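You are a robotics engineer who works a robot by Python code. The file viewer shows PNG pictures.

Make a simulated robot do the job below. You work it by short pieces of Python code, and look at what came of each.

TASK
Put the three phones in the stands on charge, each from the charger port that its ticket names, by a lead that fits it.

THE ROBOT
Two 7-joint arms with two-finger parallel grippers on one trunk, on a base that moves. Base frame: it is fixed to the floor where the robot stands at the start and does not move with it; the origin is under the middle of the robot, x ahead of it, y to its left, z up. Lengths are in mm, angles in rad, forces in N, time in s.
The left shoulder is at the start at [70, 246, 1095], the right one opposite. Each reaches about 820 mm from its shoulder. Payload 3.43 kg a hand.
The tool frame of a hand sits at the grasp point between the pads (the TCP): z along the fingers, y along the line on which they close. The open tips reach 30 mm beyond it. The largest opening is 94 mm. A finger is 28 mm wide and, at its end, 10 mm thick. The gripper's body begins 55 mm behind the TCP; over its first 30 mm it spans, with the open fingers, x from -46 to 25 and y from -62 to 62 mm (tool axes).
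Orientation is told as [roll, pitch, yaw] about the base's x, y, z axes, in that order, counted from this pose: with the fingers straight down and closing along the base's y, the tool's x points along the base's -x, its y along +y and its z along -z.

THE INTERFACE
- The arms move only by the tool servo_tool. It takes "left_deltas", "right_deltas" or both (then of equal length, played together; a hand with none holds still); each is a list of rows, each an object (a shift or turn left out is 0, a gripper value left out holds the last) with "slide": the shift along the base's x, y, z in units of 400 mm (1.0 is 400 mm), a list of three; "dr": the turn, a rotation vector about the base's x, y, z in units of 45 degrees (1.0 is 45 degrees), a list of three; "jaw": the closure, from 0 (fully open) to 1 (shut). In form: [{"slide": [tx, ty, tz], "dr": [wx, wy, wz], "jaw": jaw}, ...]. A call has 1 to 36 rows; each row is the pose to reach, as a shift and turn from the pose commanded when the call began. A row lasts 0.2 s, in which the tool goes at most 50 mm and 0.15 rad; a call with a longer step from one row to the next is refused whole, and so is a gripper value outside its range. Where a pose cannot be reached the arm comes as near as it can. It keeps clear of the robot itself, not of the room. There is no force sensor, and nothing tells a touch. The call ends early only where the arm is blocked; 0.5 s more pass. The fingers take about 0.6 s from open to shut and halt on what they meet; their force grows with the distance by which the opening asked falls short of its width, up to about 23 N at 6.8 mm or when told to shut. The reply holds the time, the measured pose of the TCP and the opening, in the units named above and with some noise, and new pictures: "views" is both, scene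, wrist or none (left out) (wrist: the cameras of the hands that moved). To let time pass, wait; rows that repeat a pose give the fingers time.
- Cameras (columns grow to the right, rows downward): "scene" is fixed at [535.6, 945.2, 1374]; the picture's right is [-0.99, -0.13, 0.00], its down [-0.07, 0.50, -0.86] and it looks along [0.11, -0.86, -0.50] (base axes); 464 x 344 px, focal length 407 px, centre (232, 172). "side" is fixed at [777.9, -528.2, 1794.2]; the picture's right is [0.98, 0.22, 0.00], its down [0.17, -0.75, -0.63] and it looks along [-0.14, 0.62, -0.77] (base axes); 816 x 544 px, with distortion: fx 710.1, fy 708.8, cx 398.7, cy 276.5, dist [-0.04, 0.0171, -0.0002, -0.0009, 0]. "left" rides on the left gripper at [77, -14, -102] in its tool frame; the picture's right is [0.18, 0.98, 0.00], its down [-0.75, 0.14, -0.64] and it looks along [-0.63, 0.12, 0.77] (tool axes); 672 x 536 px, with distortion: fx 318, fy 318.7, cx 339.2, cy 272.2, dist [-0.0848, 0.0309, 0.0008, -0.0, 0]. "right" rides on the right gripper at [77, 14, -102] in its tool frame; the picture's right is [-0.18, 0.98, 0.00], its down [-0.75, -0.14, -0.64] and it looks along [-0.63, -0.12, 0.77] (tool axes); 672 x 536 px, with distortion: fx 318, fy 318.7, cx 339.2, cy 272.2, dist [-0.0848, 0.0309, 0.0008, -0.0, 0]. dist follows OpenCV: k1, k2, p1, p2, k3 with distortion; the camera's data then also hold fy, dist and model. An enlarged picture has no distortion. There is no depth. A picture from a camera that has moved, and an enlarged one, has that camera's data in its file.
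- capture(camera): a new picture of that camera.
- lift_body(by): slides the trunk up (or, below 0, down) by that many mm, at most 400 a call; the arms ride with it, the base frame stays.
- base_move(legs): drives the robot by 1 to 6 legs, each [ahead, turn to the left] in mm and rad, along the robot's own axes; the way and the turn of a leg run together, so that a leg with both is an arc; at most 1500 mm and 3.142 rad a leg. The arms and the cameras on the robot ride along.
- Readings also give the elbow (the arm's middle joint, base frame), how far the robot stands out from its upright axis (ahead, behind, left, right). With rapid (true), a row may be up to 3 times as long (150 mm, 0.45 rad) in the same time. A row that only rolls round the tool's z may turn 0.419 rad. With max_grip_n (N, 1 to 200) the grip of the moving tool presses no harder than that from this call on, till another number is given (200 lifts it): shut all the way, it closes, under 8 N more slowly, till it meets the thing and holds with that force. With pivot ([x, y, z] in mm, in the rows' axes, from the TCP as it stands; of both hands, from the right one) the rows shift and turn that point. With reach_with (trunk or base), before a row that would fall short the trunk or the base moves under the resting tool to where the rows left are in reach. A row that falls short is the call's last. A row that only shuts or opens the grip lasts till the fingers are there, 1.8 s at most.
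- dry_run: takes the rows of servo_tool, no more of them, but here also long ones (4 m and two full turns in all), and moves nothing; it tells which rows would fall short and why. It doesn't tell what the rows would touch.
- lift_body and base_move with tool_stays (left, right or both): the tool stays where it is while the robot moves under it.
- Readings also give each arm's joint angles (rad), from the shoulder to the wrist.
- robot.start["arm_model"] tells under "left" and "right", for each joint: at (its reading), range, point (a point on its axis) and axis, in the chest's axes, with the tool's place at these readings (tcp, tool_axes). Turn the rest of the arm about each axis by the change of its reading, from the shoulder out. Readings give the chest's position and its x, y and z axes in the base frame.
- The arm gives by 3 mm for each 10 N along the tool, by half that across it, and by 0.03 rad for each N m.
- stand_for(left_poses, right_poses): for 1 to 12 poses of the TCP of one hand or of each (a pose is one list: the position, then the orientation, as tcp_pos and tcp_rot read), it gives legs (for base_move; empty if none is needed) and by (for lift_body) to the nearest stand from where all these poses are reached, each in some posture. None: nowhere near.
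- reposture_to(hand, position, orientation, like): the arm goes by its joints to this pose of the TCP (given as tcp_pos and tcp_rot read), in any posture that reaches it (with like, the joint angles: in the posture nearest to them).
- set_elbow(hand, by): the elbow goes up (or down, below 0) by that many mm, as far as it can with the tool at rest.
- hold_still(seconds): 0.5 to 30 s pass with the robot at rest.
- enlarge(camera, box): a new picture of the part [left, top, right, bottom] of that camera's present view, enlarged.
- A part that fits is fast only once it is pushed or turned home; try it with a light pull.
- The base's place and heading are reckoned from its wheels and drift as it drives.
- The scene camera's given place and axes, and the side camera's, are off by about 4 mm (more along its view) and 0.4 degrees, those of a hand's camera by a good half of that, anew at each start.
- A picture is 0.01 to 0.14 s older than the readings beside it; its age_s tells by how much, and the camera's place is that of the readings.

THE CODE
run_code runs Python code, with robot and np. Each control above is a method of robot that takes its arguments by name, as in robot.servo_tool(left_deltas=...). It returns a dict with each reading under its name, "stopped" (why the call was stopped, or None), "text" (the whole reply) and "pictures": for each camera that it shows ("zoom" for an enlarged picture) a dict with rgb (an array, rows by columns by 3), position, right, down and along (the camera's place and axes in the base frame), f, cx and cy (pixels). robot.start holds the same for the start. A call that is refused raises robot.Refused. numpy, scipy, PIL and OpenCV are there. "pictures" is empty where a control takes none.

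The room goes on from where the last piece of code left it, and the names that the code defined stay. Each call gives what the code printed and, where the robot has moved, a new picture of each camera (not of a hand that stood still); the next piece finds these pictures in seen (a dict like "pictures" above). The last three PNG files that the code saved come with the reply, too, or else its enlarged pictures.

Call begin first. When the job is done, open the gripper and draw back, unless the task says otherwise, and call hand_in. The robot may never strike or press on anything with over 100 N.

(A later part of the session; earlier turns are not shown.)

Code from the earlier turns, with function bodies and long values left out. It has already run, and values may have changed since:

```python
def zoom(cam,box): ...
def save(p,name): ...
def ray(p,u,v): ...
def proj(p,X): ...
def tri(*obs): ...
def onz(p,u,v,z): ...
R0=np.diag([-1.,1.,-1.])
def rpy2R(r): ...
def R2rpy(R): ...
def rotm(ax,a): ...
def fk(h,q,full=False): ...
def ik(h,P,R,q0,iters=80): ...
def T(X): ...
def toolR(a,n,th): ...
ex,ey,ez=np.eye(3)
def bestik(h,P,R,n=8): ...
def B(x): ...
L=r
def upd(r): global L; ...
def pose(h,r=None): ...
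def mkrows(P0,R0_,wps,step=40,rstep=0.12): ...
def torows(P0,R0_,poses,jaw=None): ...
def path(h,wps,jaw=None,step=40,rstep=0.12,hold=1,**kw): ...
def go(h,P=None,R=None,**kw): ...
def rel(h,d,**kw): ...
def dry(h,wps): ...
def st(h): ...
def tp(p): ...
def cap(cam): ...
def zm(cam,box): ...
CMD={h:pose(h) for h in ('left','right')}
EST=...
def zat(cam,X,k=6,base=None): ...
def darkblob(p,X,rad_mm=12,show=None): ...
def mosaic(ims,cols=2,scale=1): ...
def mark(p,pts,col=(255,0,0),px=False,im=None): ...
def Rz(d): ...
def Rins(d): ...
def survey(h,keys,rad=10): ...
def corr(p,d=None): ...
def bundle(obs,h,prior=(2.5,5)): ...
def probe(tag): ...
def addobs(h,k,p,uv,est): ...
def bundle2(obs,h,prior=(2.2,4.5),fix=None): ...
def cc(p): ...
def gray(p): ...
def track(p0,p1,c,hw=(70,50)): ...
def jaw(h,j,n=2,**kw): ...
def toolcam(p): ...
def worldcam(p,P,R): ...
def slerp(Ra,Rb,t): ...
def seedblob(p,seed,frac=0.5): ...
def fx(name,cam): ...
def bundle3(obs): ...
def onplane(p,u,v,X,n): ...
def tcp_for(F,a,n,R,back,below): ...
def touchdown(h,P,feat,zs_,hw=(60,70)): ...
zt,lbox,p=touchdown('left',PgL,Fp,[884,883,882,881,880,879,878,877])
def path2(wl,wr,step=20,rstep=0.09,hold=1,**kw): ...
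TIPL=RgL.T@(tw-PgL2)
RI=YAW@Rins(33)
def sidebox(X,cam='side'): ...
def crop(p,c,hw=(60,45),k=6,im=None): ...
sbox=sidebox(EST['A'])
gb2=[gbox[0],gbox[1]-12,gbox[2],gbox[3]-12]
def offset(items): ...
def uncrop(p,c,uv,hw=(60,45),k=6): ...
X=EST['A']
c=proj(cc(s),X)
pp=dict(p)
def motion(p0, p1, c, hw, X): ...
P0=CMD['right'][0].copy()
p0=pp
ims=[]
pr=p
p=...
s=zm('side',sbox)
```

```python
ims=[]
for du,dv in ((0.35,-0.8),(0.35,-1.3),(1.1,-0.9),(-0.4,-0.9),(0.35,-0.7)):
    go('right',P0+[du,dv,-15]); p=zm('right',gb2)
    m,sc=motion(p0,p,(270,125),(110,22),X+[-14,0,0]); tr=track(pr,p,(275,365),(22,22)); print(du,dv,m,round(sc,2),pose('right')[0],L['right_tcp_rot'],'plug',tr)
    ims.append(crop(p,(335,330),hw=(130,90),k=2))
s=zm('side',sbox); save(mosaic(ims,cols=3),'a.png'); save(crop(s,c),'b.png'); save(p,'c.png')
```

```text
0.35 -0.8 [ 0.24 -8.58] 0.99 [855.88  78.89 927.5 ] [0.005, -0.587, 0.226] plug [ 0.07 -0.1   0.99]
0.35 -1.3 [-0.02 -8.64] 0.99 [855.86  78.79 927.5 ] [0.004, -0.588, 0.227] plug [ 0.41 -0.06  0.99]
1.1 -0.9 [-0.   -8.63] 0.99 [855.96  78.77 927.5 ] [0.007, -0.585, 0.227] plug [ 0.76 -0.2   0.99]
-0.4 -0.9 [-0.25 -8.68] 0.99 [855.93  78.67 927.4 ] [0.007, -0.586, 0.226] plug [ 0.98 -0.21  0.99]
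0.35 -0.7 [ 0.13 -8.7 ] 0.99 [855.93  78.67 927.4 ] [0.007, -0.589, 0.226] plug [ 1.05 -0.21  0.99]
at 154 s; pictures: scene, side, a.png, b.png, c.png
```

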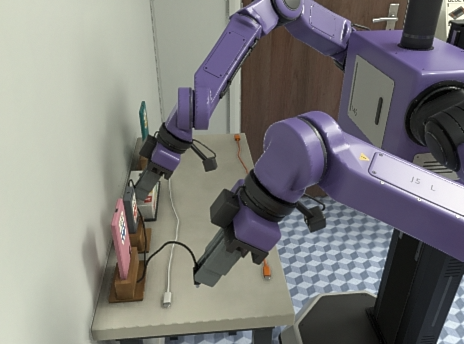

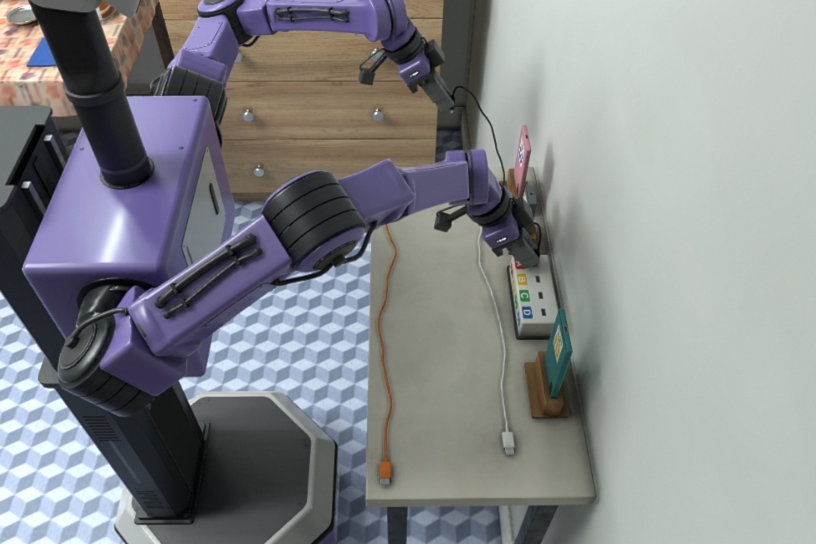

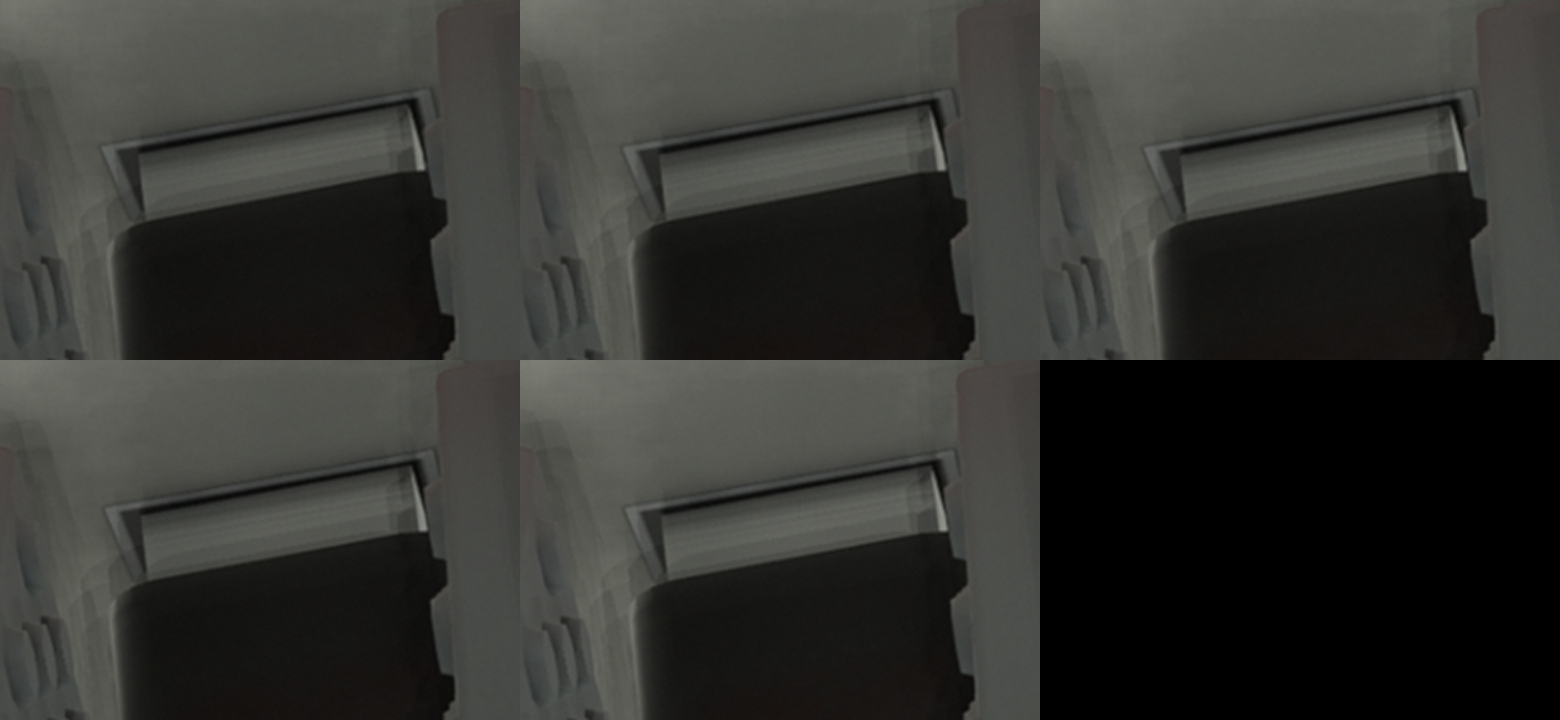

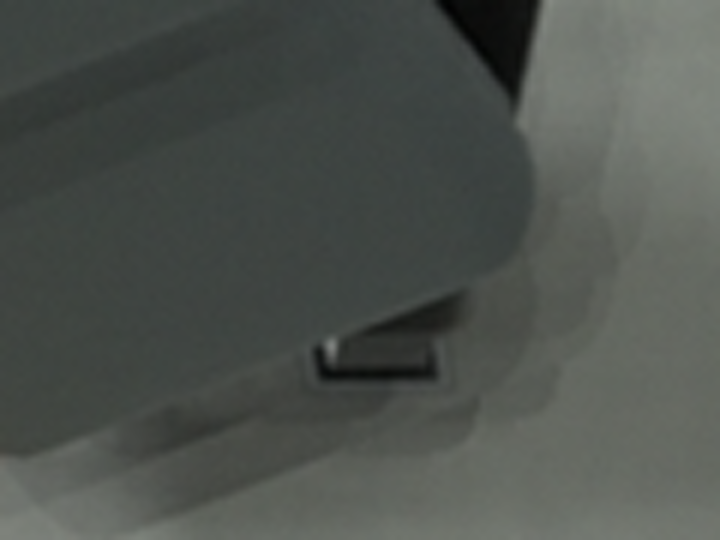

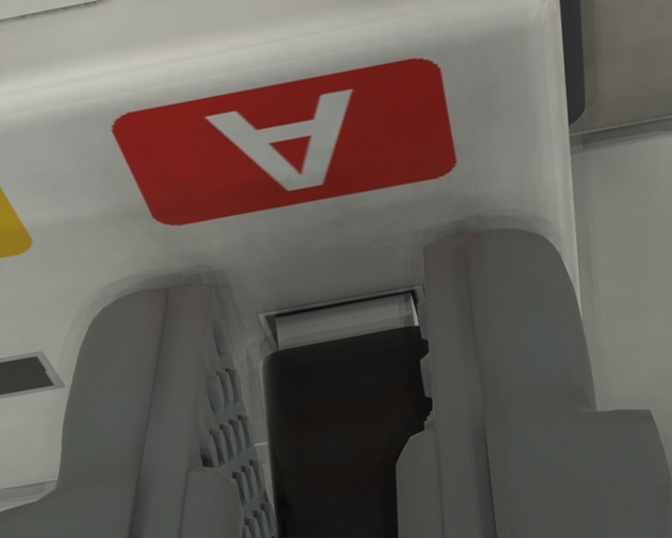

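```python
ims=[]
for dz in (-16.5,-18,-19.5):
    go('right',P0+[0.35,-0.5,dz]); p=zm('right',gb2)
    m,sc=motion(p0,p,(270,125),(110,22),X+[-14,0,0]); tr=track(pr,p,(275,365),(22,22)); print(dz,m,round(sc,2),pose('right')[0],L['right_tcp_rot'],'plug',tr,T(L['chest position']))
    ims.append(crop(p,(335,330),hw=(130,90),k=2))
    if m[1]<-11.5 or np.abs(tr[:2]).max()>5: break
s=zm('side',sbox); save(mosaic(ims,cols=3),'a.png'); save(mark(cc(s),[X+[0,0,k] for k in (0,20,30,40,50)]),'b.png'); save(p,'c.png')
```

```text
short? 7.344193899270115 0.012858108091301657 time_s: 154.8
left_tcp_pos: [620.3, 554.0, 1001.5]
left_tcp_rot: [-0.003, -0.582, 0.227]
left_finger_gap: 8.9
left_joint angles: [2.676, 1.681, 0.712, 2.154, -1.339, -1.578, 0.991]
left_elbow: [202.4, 598.8, 1072.0]
right_tcp_pos: [815.8, 271.4, 929.1]
right_tcp_rot: [0.007, -0.587, 0.223]
right_finger_gap: 15.0
right_joint angles: [2.18, -0.258, 0.719, 1.255, -0.958, -0.902, 1.585]
right_elbow: [576.3, -22.8, 1234.2]
right joints allow a turn about the tool's z of: [0.698, -4.712]
trunk travel left (down, up): [-675.0, 165.0]
robot x, y, heading: [242.2, 58.3, 0.232]
stands out: [635.0, 272.0, 605.0, 313.0]
chest position: [241.0, 57.0, 1094.0]
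chest axes: [[0.9739, 0.227, 0.0018], [-0.227, 0.9739, -0.0002], [-0.0018, -0.0002, 1.0]]
-16.5 [-0.15 -8.95] 0.99 [856.03  79.98 929.1 ] [0.007, -0.587, 0.223] plug [ 1.24 -0.21  0.99] [ 247.65    1.05 1094.  ]
-18 [3.71 9.79] 0.98 [857.06  78.2  923.  ] [0.005, -0.597, 0.226] plug [ 0.06 10.83  0.96] [ 246.55    1.2  1092.7 ]
at 156 s; pictures: scene, right, side, a.png, b.png, c.png
```

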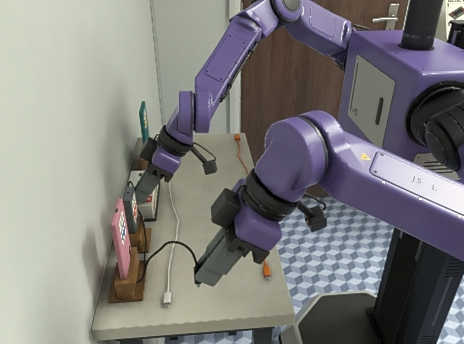

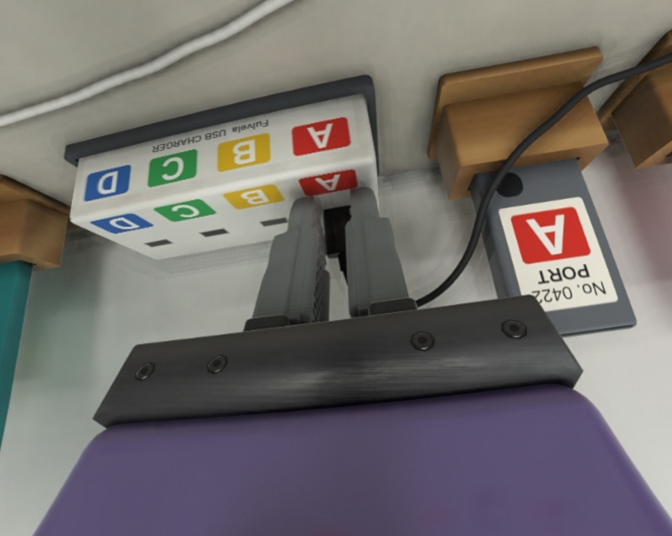

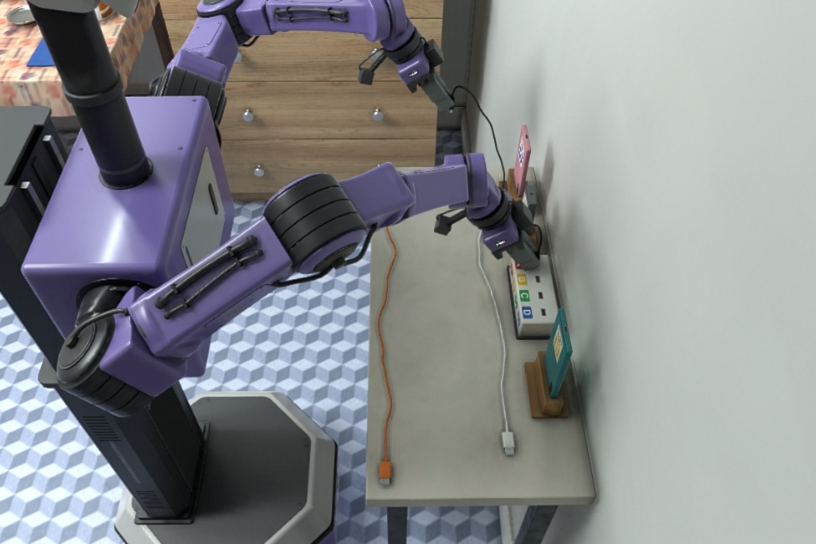

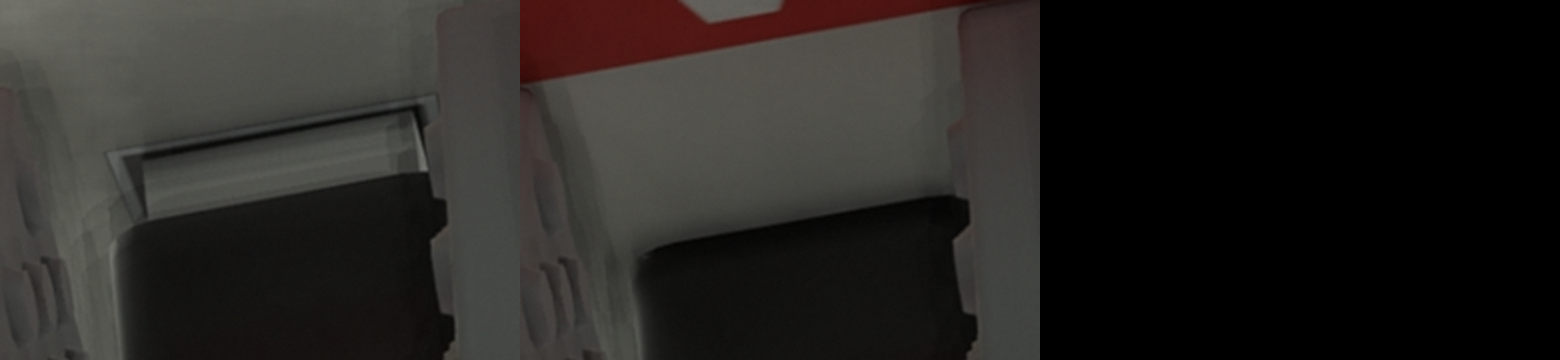

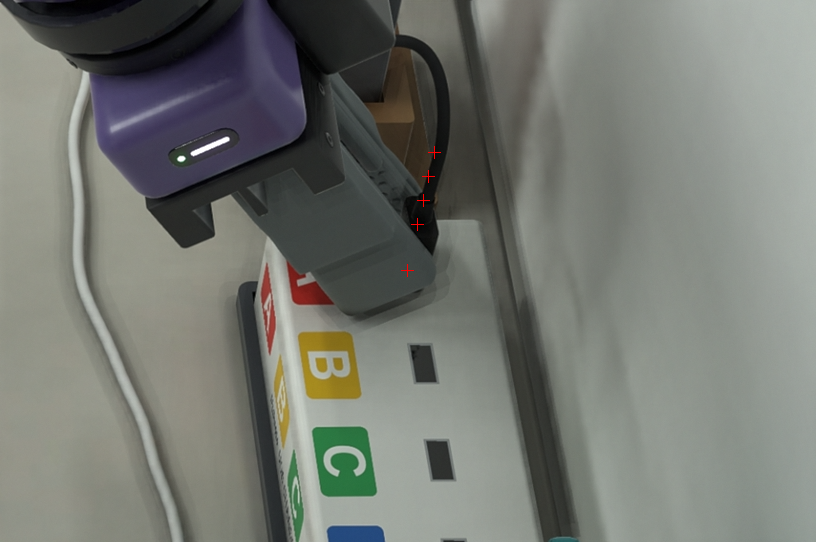

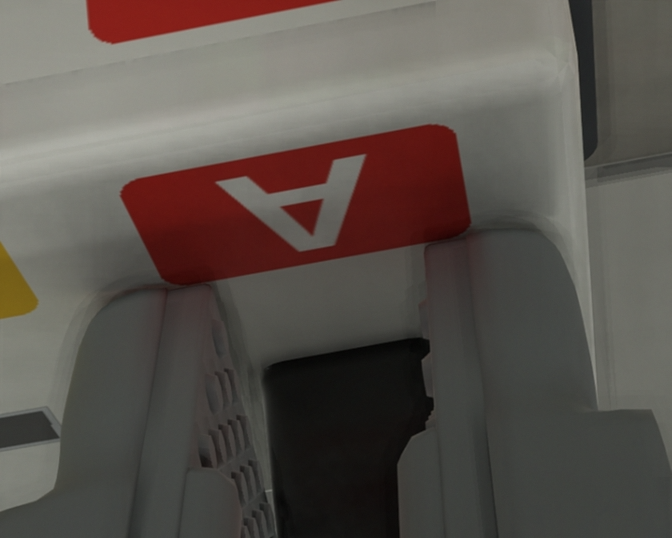

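```python
CMD['right']=(CMD['right'][0]+[0.15,-0.6,-7.32],RI); print(CMD['right'][0])
def nudge(h,P,R=None,n=1,hold=1,jaw=None):
    # small move that never resets the commanded pose
    P=np.array(P,float); R=CMD[h][1] if R is None else R
    poses=[(CMD[h][0]+(P-CMD[h][0])*i/n,slerp(CMD[h][1],R,i/n)) for i in range(1,n+1)]; poses+=[poses[-1]]*hold
    r=upd(robot.servo_tool(**{h+'_deltas':torows(*CMD[h],poses,jaw)})); CMD[h]=(P,R)
    if r['stopped'] or 'short' in r['text']: print(r['text'])
    return r
ph=p; ims=[p]
for z in (919,922,924,925.5,926.5):
    nudge('right',[856.2,79.4,z],n=2); p=zm('right',gb2)
    print(z,pose('right')[0],L['right_tcp_rot'],'label',track(ph,p,(290,215),(100,50)),'plug',track(ph,p,(280,375),(22,22)),T(L['chest position']))
save(mosaic([ph,p]),'a.png'); save(zm('side',sbox),'b.png')
```

```text
[856.33  78.78 912.96]
919 [857.39  78.33 923.2 ] [0.004, -0.588, 0.228] label [-0.08 -2.91  0.99] plug [ 0.02 -0.06  1.  ] [ 247.25    0.22 1093.  ]
922 [856.88  78.76 923.8 ] [0.0, -0.579, 0.229] label [-0.6  -6.5   0.97] plug [-0.01 -0.22  0.99] [ 248.79    1.1  1093.7 ]
924 [856.68  78.8  924.  ] [0.001, -0.574, 0.227] label [-2.1  -8.45  0.97] plug [ 0.18 -0.33  0.99] [ 248.67    1.02 1093.9 ]
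925.5 [856.74  79.51 922.7 ] [0.002, -0.574, 0.228] label [ -2.1  -10.34   0.96] plug [ 0.68 -0.61  0.99] [ 248.64    0.92 1093.9 ]
926.5 [856.84  79.49 922.9 ] [0.002, -0.574, 0.228] label [ -1.66 -10.34   0.96] plug [ 0.69 -0.64  0.99] [ 248.55    0.95 1094.  ]
at 159 s; pictures: scene, side, a.png, b.png
```

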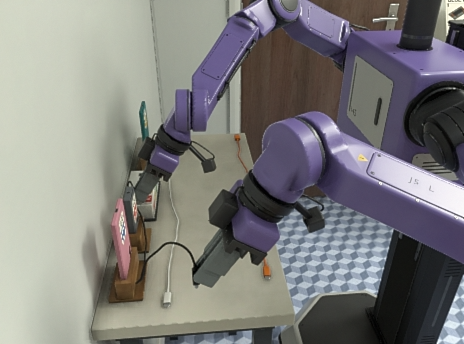

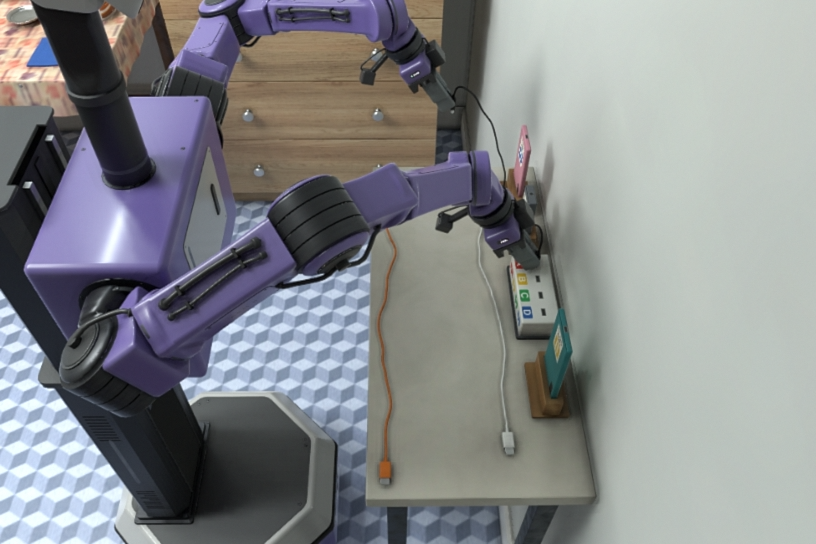

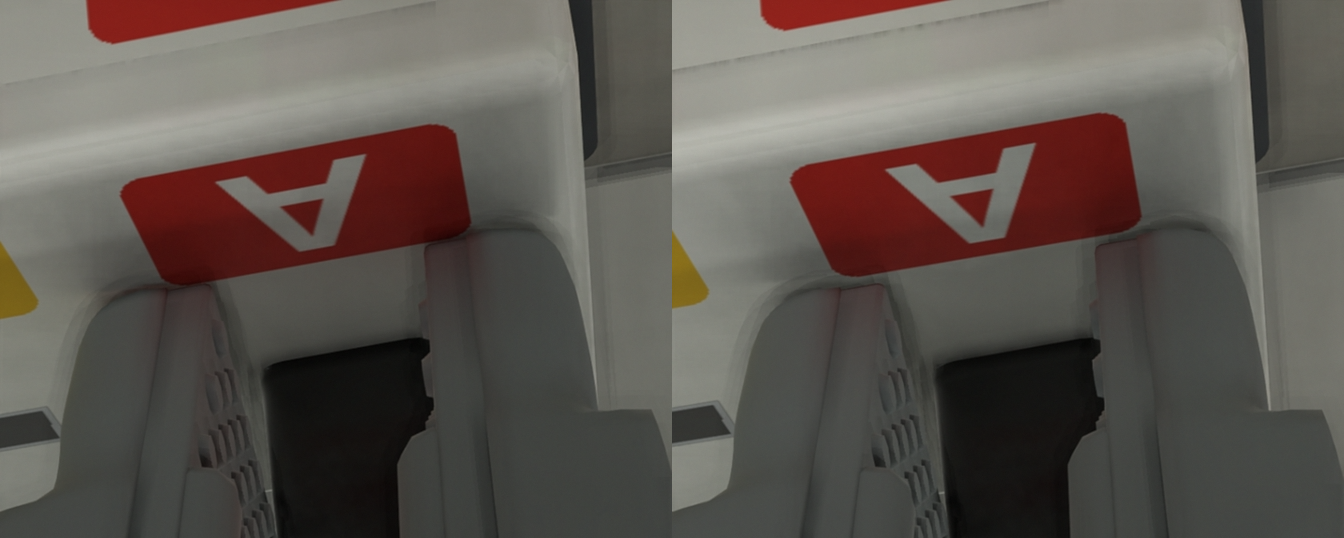

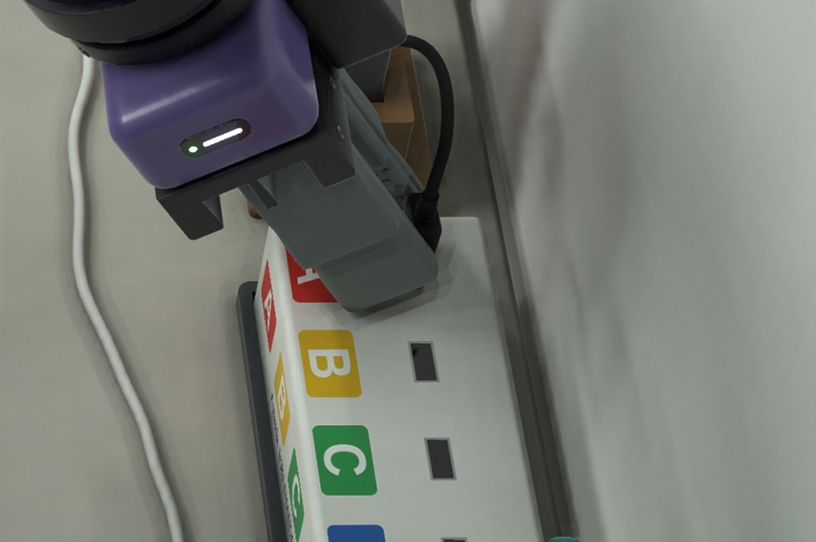

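```python
nudge('right',[856.2,79.4,923.8],n=2)
jaw('right',0.70,4); print(L['right_finger_gap'])
P=CMD['right'][0]
path('right',[(P-15*RI[:,2],RI),(P-40*RI[:,2]+[-15,0,0],RI)],step=8)
upd(robot.hold_still(seconds=0.5))
save(zat('right',EST['A']+[0,0,12],k=5),'a.png'); s=zm('side',sbox); save(mark(cc(s),[EST[k] for k in 'ABC']),'b.png')
```

```text
28.2
at 164 s; pictures: scene, right, side, a.png, b.png
```

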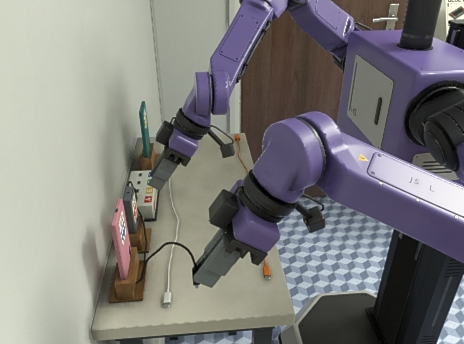

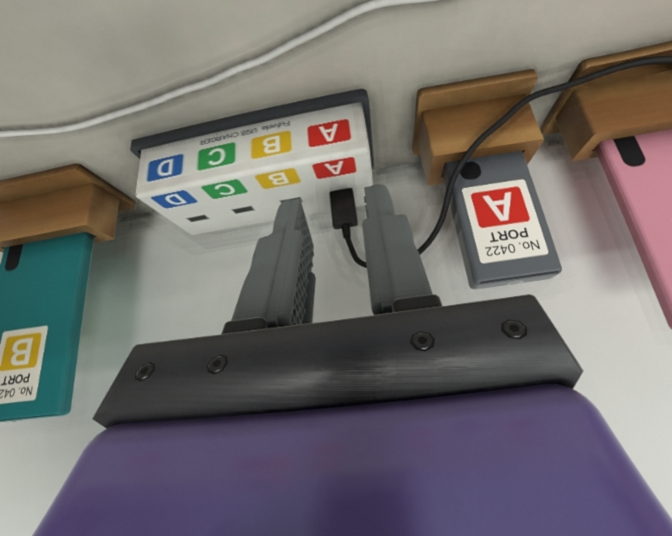

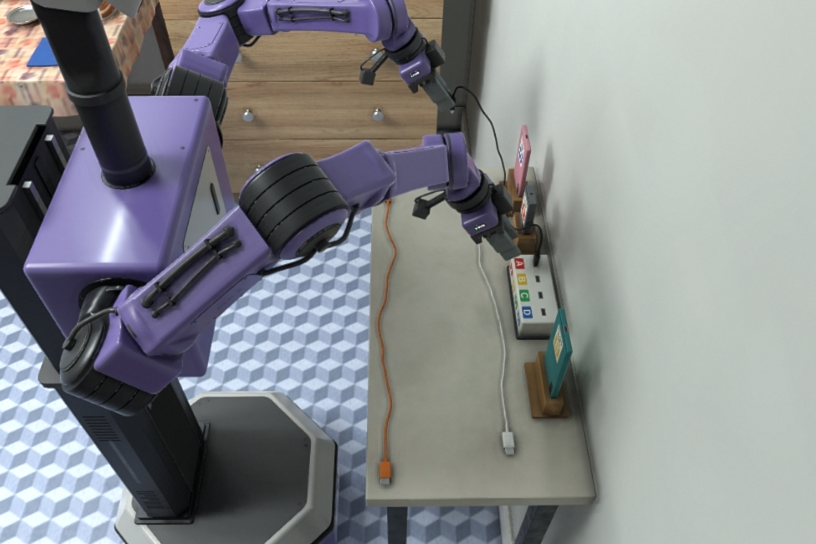

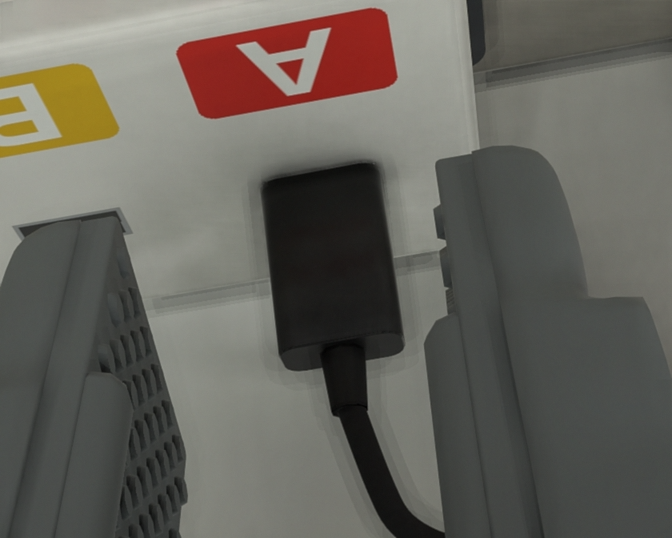

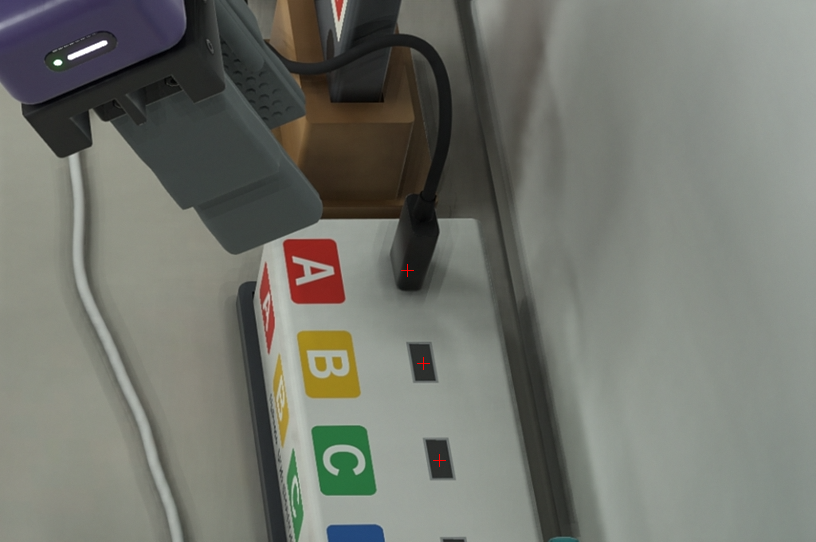

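```python
wr=[([790,40,990],RI),([740,-150,1030],Rins(15)),([720,-300,1040],R0)]
print(dry('right',wr)); path('right',wr)
PG=EST['grey']-RI@TIPL; print(PG)
wl=[([720,330,1000],RI),([740,220,1010],RI),([790,175,1035],RI),(PG+[-10,0,25],RI),(PG,RI)]
print(dry('left',wl))
path('left',wl[:3],step=15); st('left')
save(zm('side',[440,140,644,276]),'a.png')
```

```text
every row is in reach
[ 850.6   168.36 1011.06]
every row is in reach
left P [ 789.    174.68 1035.3 ] err [-1.   -0.32  0.3 ] rerr(deg) [-0.1  -0.23 -0.05] gap 8.9 q [ 2.44  0.77  0.89  2.01 -1.22 -1.24  1.51] chest [ 249.31    0.26 1095.7 ]
at 171 s; pictures: scene, right, left, side, a.png
```

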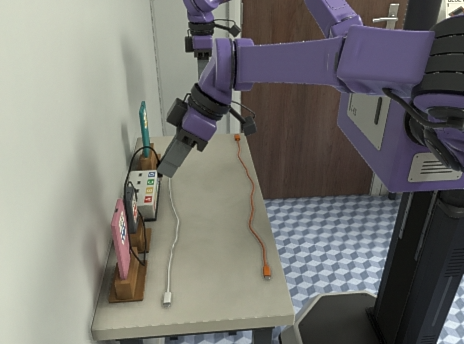

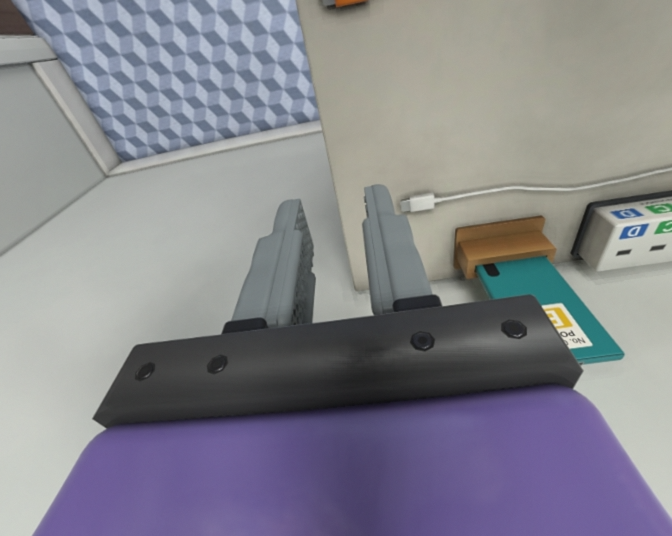

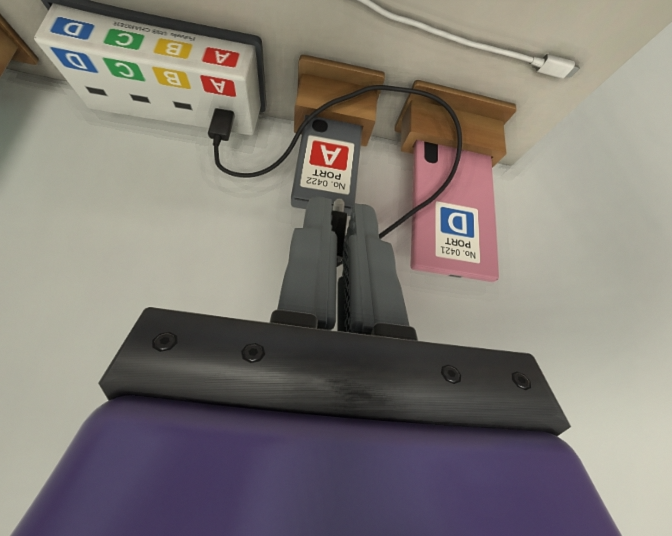

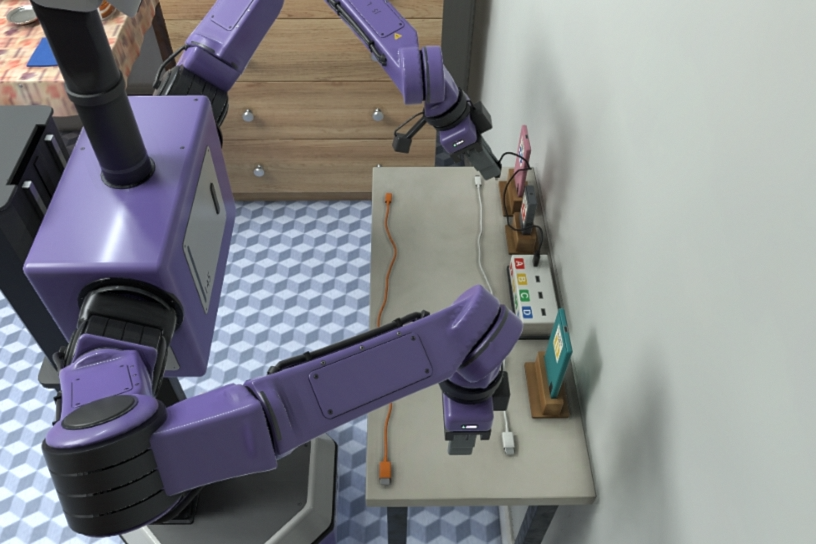

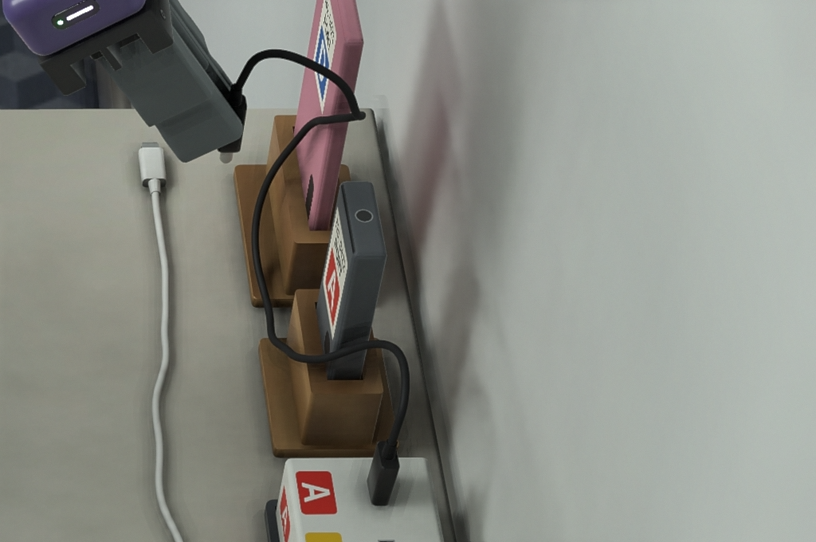

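```python
path('left',[(PG+[-15,0,22],RI),(PG+[0,0,14],RI)],step=10); go('left',PG+[0,0,5],step=3); st('left'); upd(robot.hold_still(seconds=0.5))
X=EST['grey']; sbox=sidebox(X); cbox=sidebox(X,'scene'); lb2=[lbox[0],lbox[1]-22,lbox[2],lbox[3]-22]
p=zm('left',lb2); p['L']=L; s=zm('side',sbox); cz=zm('scene',cbox); c=proj(cc(s),X); c2=proj(cc(cz),X)
save(p,'a.png'); save(s,'b.png'); save(mosaic([crop(s,c),crop(cz,c2)]),'c.png')
```

```text
left P [ 850.27  167.96 1018.1 ] err [-0.33 -0.4   2.04] rerr(deg) [-0.1  -0.23 -0.05] gap 8.9 q [ 2.3   0.64  0.91  1.77 -1.24 -1.16  1.4 ] chest [ 248.4     1.19 1093.8 ]
at 175 s; pictures: scene, left, side, a.png, b.png, c.png
```

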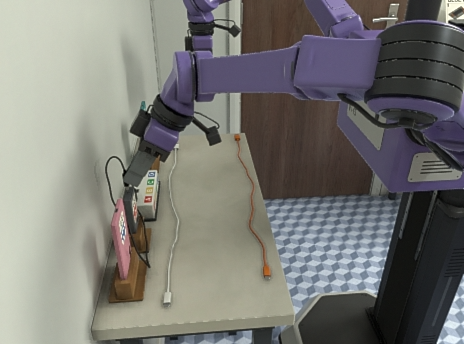

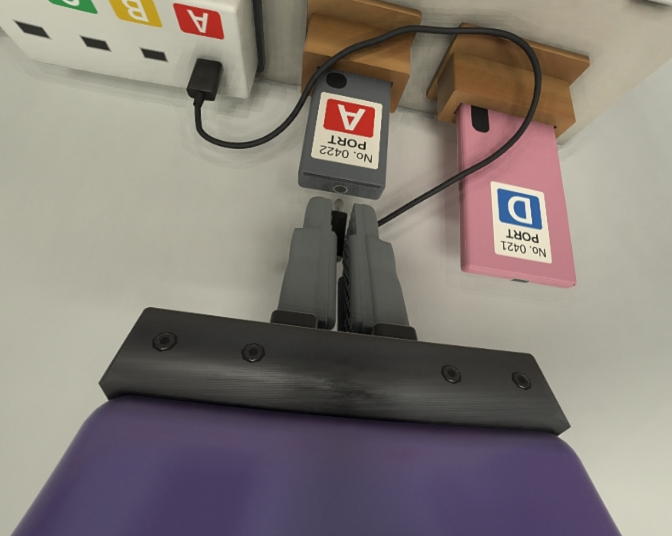

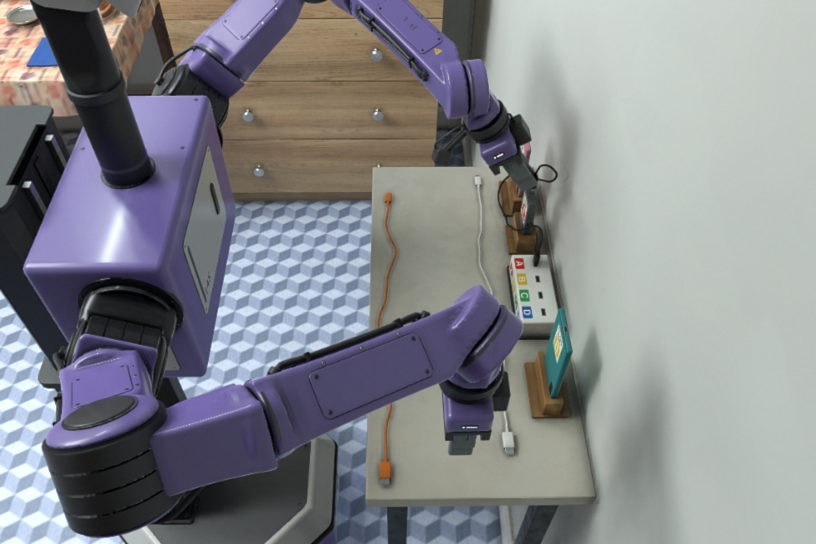

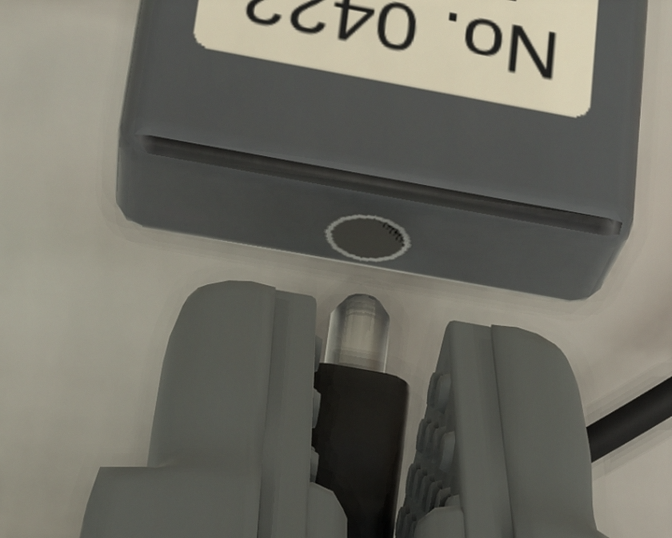

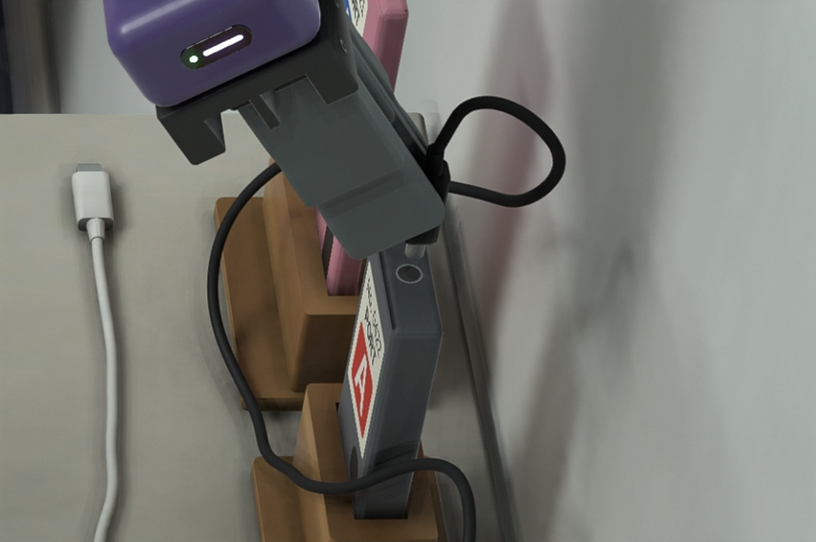

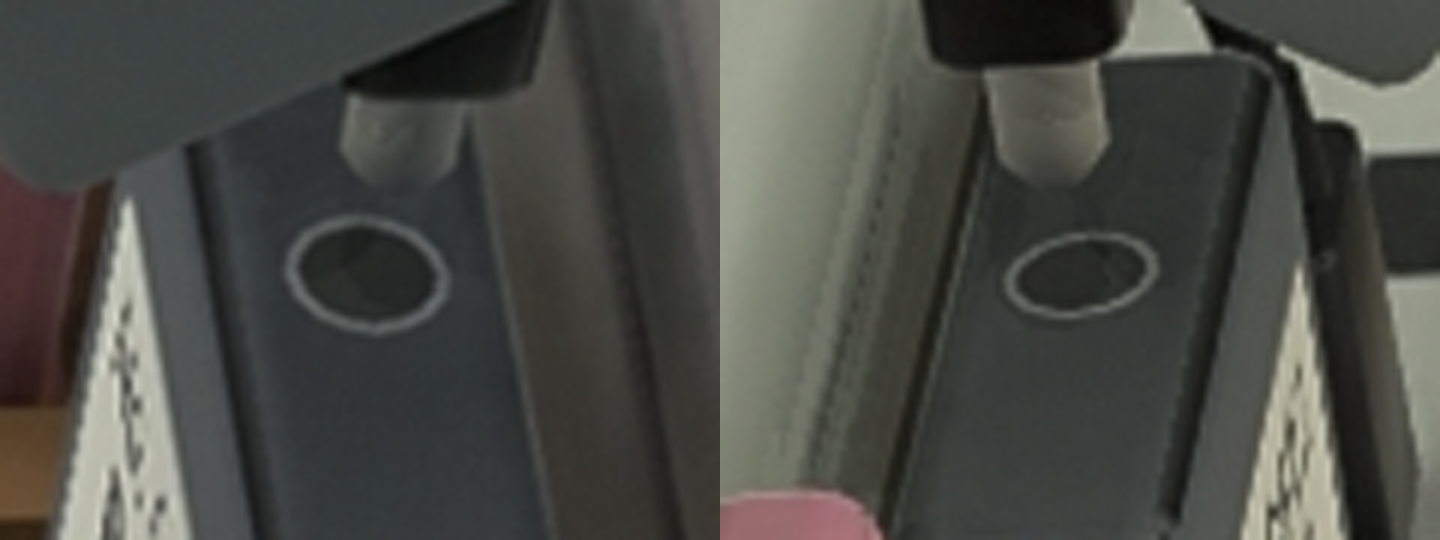

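```python
d=offset([(p,X,(368,238),X+[-1.2,0,0],(362,294)),(s,X,uncrop(s,c,(367,274)),X+[-0.3,-1.2,0],uncrop(s,c,(395,190))),(cz,X,uncrop(cz,c2,(362,276)),X+[-0.2,1.2,0],uncrop(cz,c2,(337,190)))])
P0=CMD['left'][0]-d; print('mouth pose',P0); p0=p; ims=[]; ims2=[]
for hgt in (3,1.5,0):
    nudge('left',P0+[0,0,hgt]); p=zm('left',lb2)
    m,sc=motion(p0,p,(480,90),(100,40),X+[-7.5,10,-10]); print(hgt,'true height',d[2]+m[1],m,round(sc,2),pose('left')[0],L['left_tcp_rot'])
    ims.append(crop(p,(360,300),hw=(90,80),k=3)); s=zm('side',sbox); ims2.append(crop(s,c,hw=(45,40)))
save(mosaic(ims+ims2,cols=3),'a.png')
```

```text
offset [0.54 0.02 6.29] res px [ 0.27  0.07 -0.06  0.81 -0.12 -0.62]
mouth pose [ 850.06  168.35 1009.77]
3 true height 2.7639122081249297 [ 0.06 -3.52] 1.0 [ 849.67  168.92 1013.5 ] [0.001, -0.58, 0.225]
1.5 true height 1.5542276409366274 [ 0.15 -4.73] 1.0 [ 849.39  168.16 1013.7 ] [0.001, -0.579, 0.228]
0 true height -0.42114948283105313 [-0.22 -6.71] 0.99 [ 850.73  167.75 1010.8 ] [0.001, -0.579, 0.228]
at 176 s; pictures: scene, left, side, a.png
```

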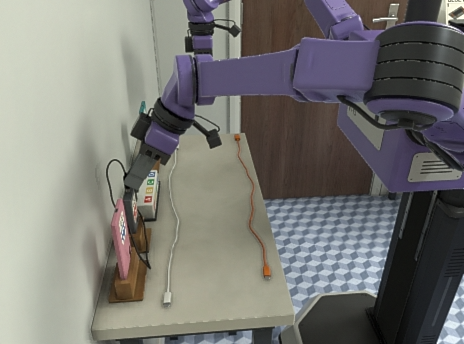

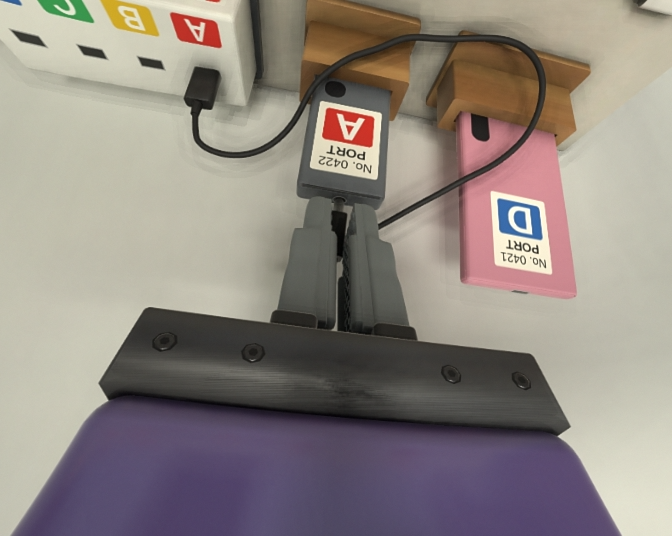

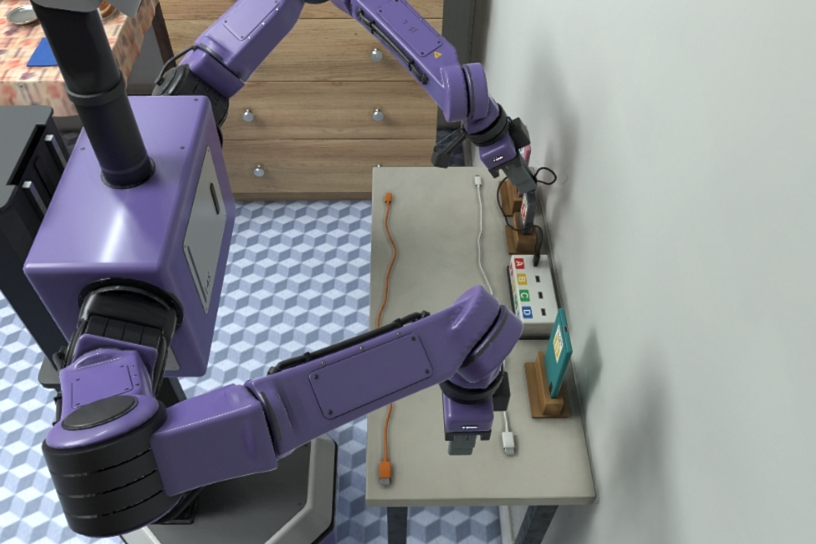

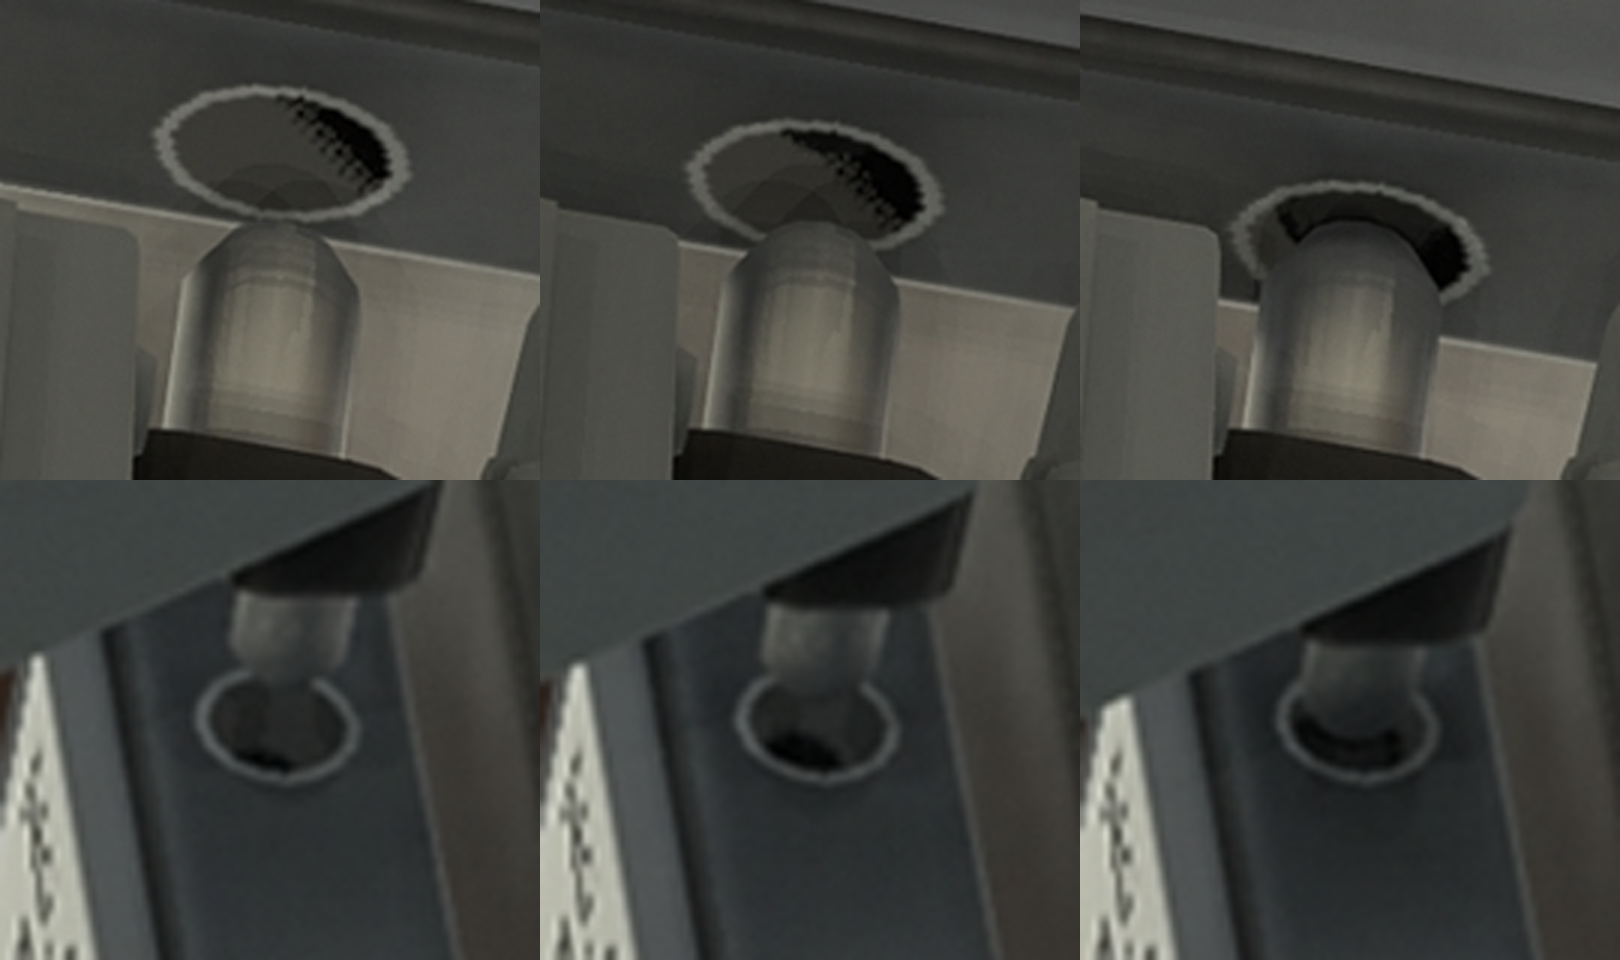

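```python
pr=p; ims=[]; ims2=[]; sr=s
for hgt in (-2,-4,-6,-8,-10,-11.5,-13,-14.5):
    nudge('left',P0+[0,0,hgt]); p=zm('left',lb2); s=zm('side',sbox)
    m,sc=motion(p0,p,(480,90),(100,40),X+[-7.5,10,-10]); tr=track(pr,p,(395,395),(18,14)); dep=d[2]+m[1]
    print(hgt,'true',round(dep,2),m,round(sc,2),pose('left')[0],L['left_tcp_rot'],'plug',tr,'phone',track(sr,s,(385,350),(35,40)))
    ims.append(crop(p,(360,340),hw=(90,70),k=2)); ims2.append(crop(s,c,hw=(45,35),k=4))
    if dep-hgt>6: break
save(mosaic(ims,cols=4),'a.png'); save(mosaic(ims2,cols=4),'b.png'); save(p,'c.png')
```

```text
-2 true -1.74 [-0.27 -8.02] 0.99 [ 850.15  167.89 1008.9 ] [0.0, -0.58, 0.225] plug [0.12 0.11 1.  ] phone [-0.41 -0.42  0.96]
-4 true -3.12 [-0.29 -9.41] 0.99 [ 849.54  167.92 1007.6 ] [0.001, -0.586, 0.227] plug [0.23 0.15 1.  ] phone [-0.88  0.09  0.99]
-6 true -4.04 [ -0.29 -10.32] 0.99 [ 849.12  168.74 1006.5 ] [-0.001, -0.587, 0.225] plug [0.23 0.11 0.99] phone [-1.07  0.05  0.98]
-8 true -4.8 [ -0.25 -11.09] 0.98 [ 850.2   167.67 1006.8 ] [-0.002, -0.589, 0.226] plug [-0.02  0.34  0.99] phone [-0.95 -0.09  0.99]
-10 true -5.36 [ -0.22 -11.65] 0.98 [ 850.42  167.72 1006.3 ] [-0.002, -0.589, 0.226] plug [-0.18  0.75  0.99] phone [-0.04 -0.14  1.  ]
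-11.5 true -6.21 [ -0.19 -12.5 ] 0.98 [ 849.73  168.29 1004.1 ] [-0.001, -0.592, 0.228] plug [-5.88 53.17  0.95] phone [-0.59  0.36  0.97]
-13 true -9.17 [ -0.17 -15.45] 0.98 [ 849.32  168.28 1001.7 ] [-0.001, -0.588, 0.226] plug [ 223.16 -141.85    0.95] phone [-1.11  0.09  0.98]
-14.5 true -10.35 [ -0.23 -16.64] 0.97 [ 849.11  167.82 1001.1 ] [0.0, -0.588, 0.224] plug [ 223.02 -133.84    0.95] phone [-0.08  0.09  0.99]
at 181 s; pictures: scene, left, side, a.png, b.png, c.png
```

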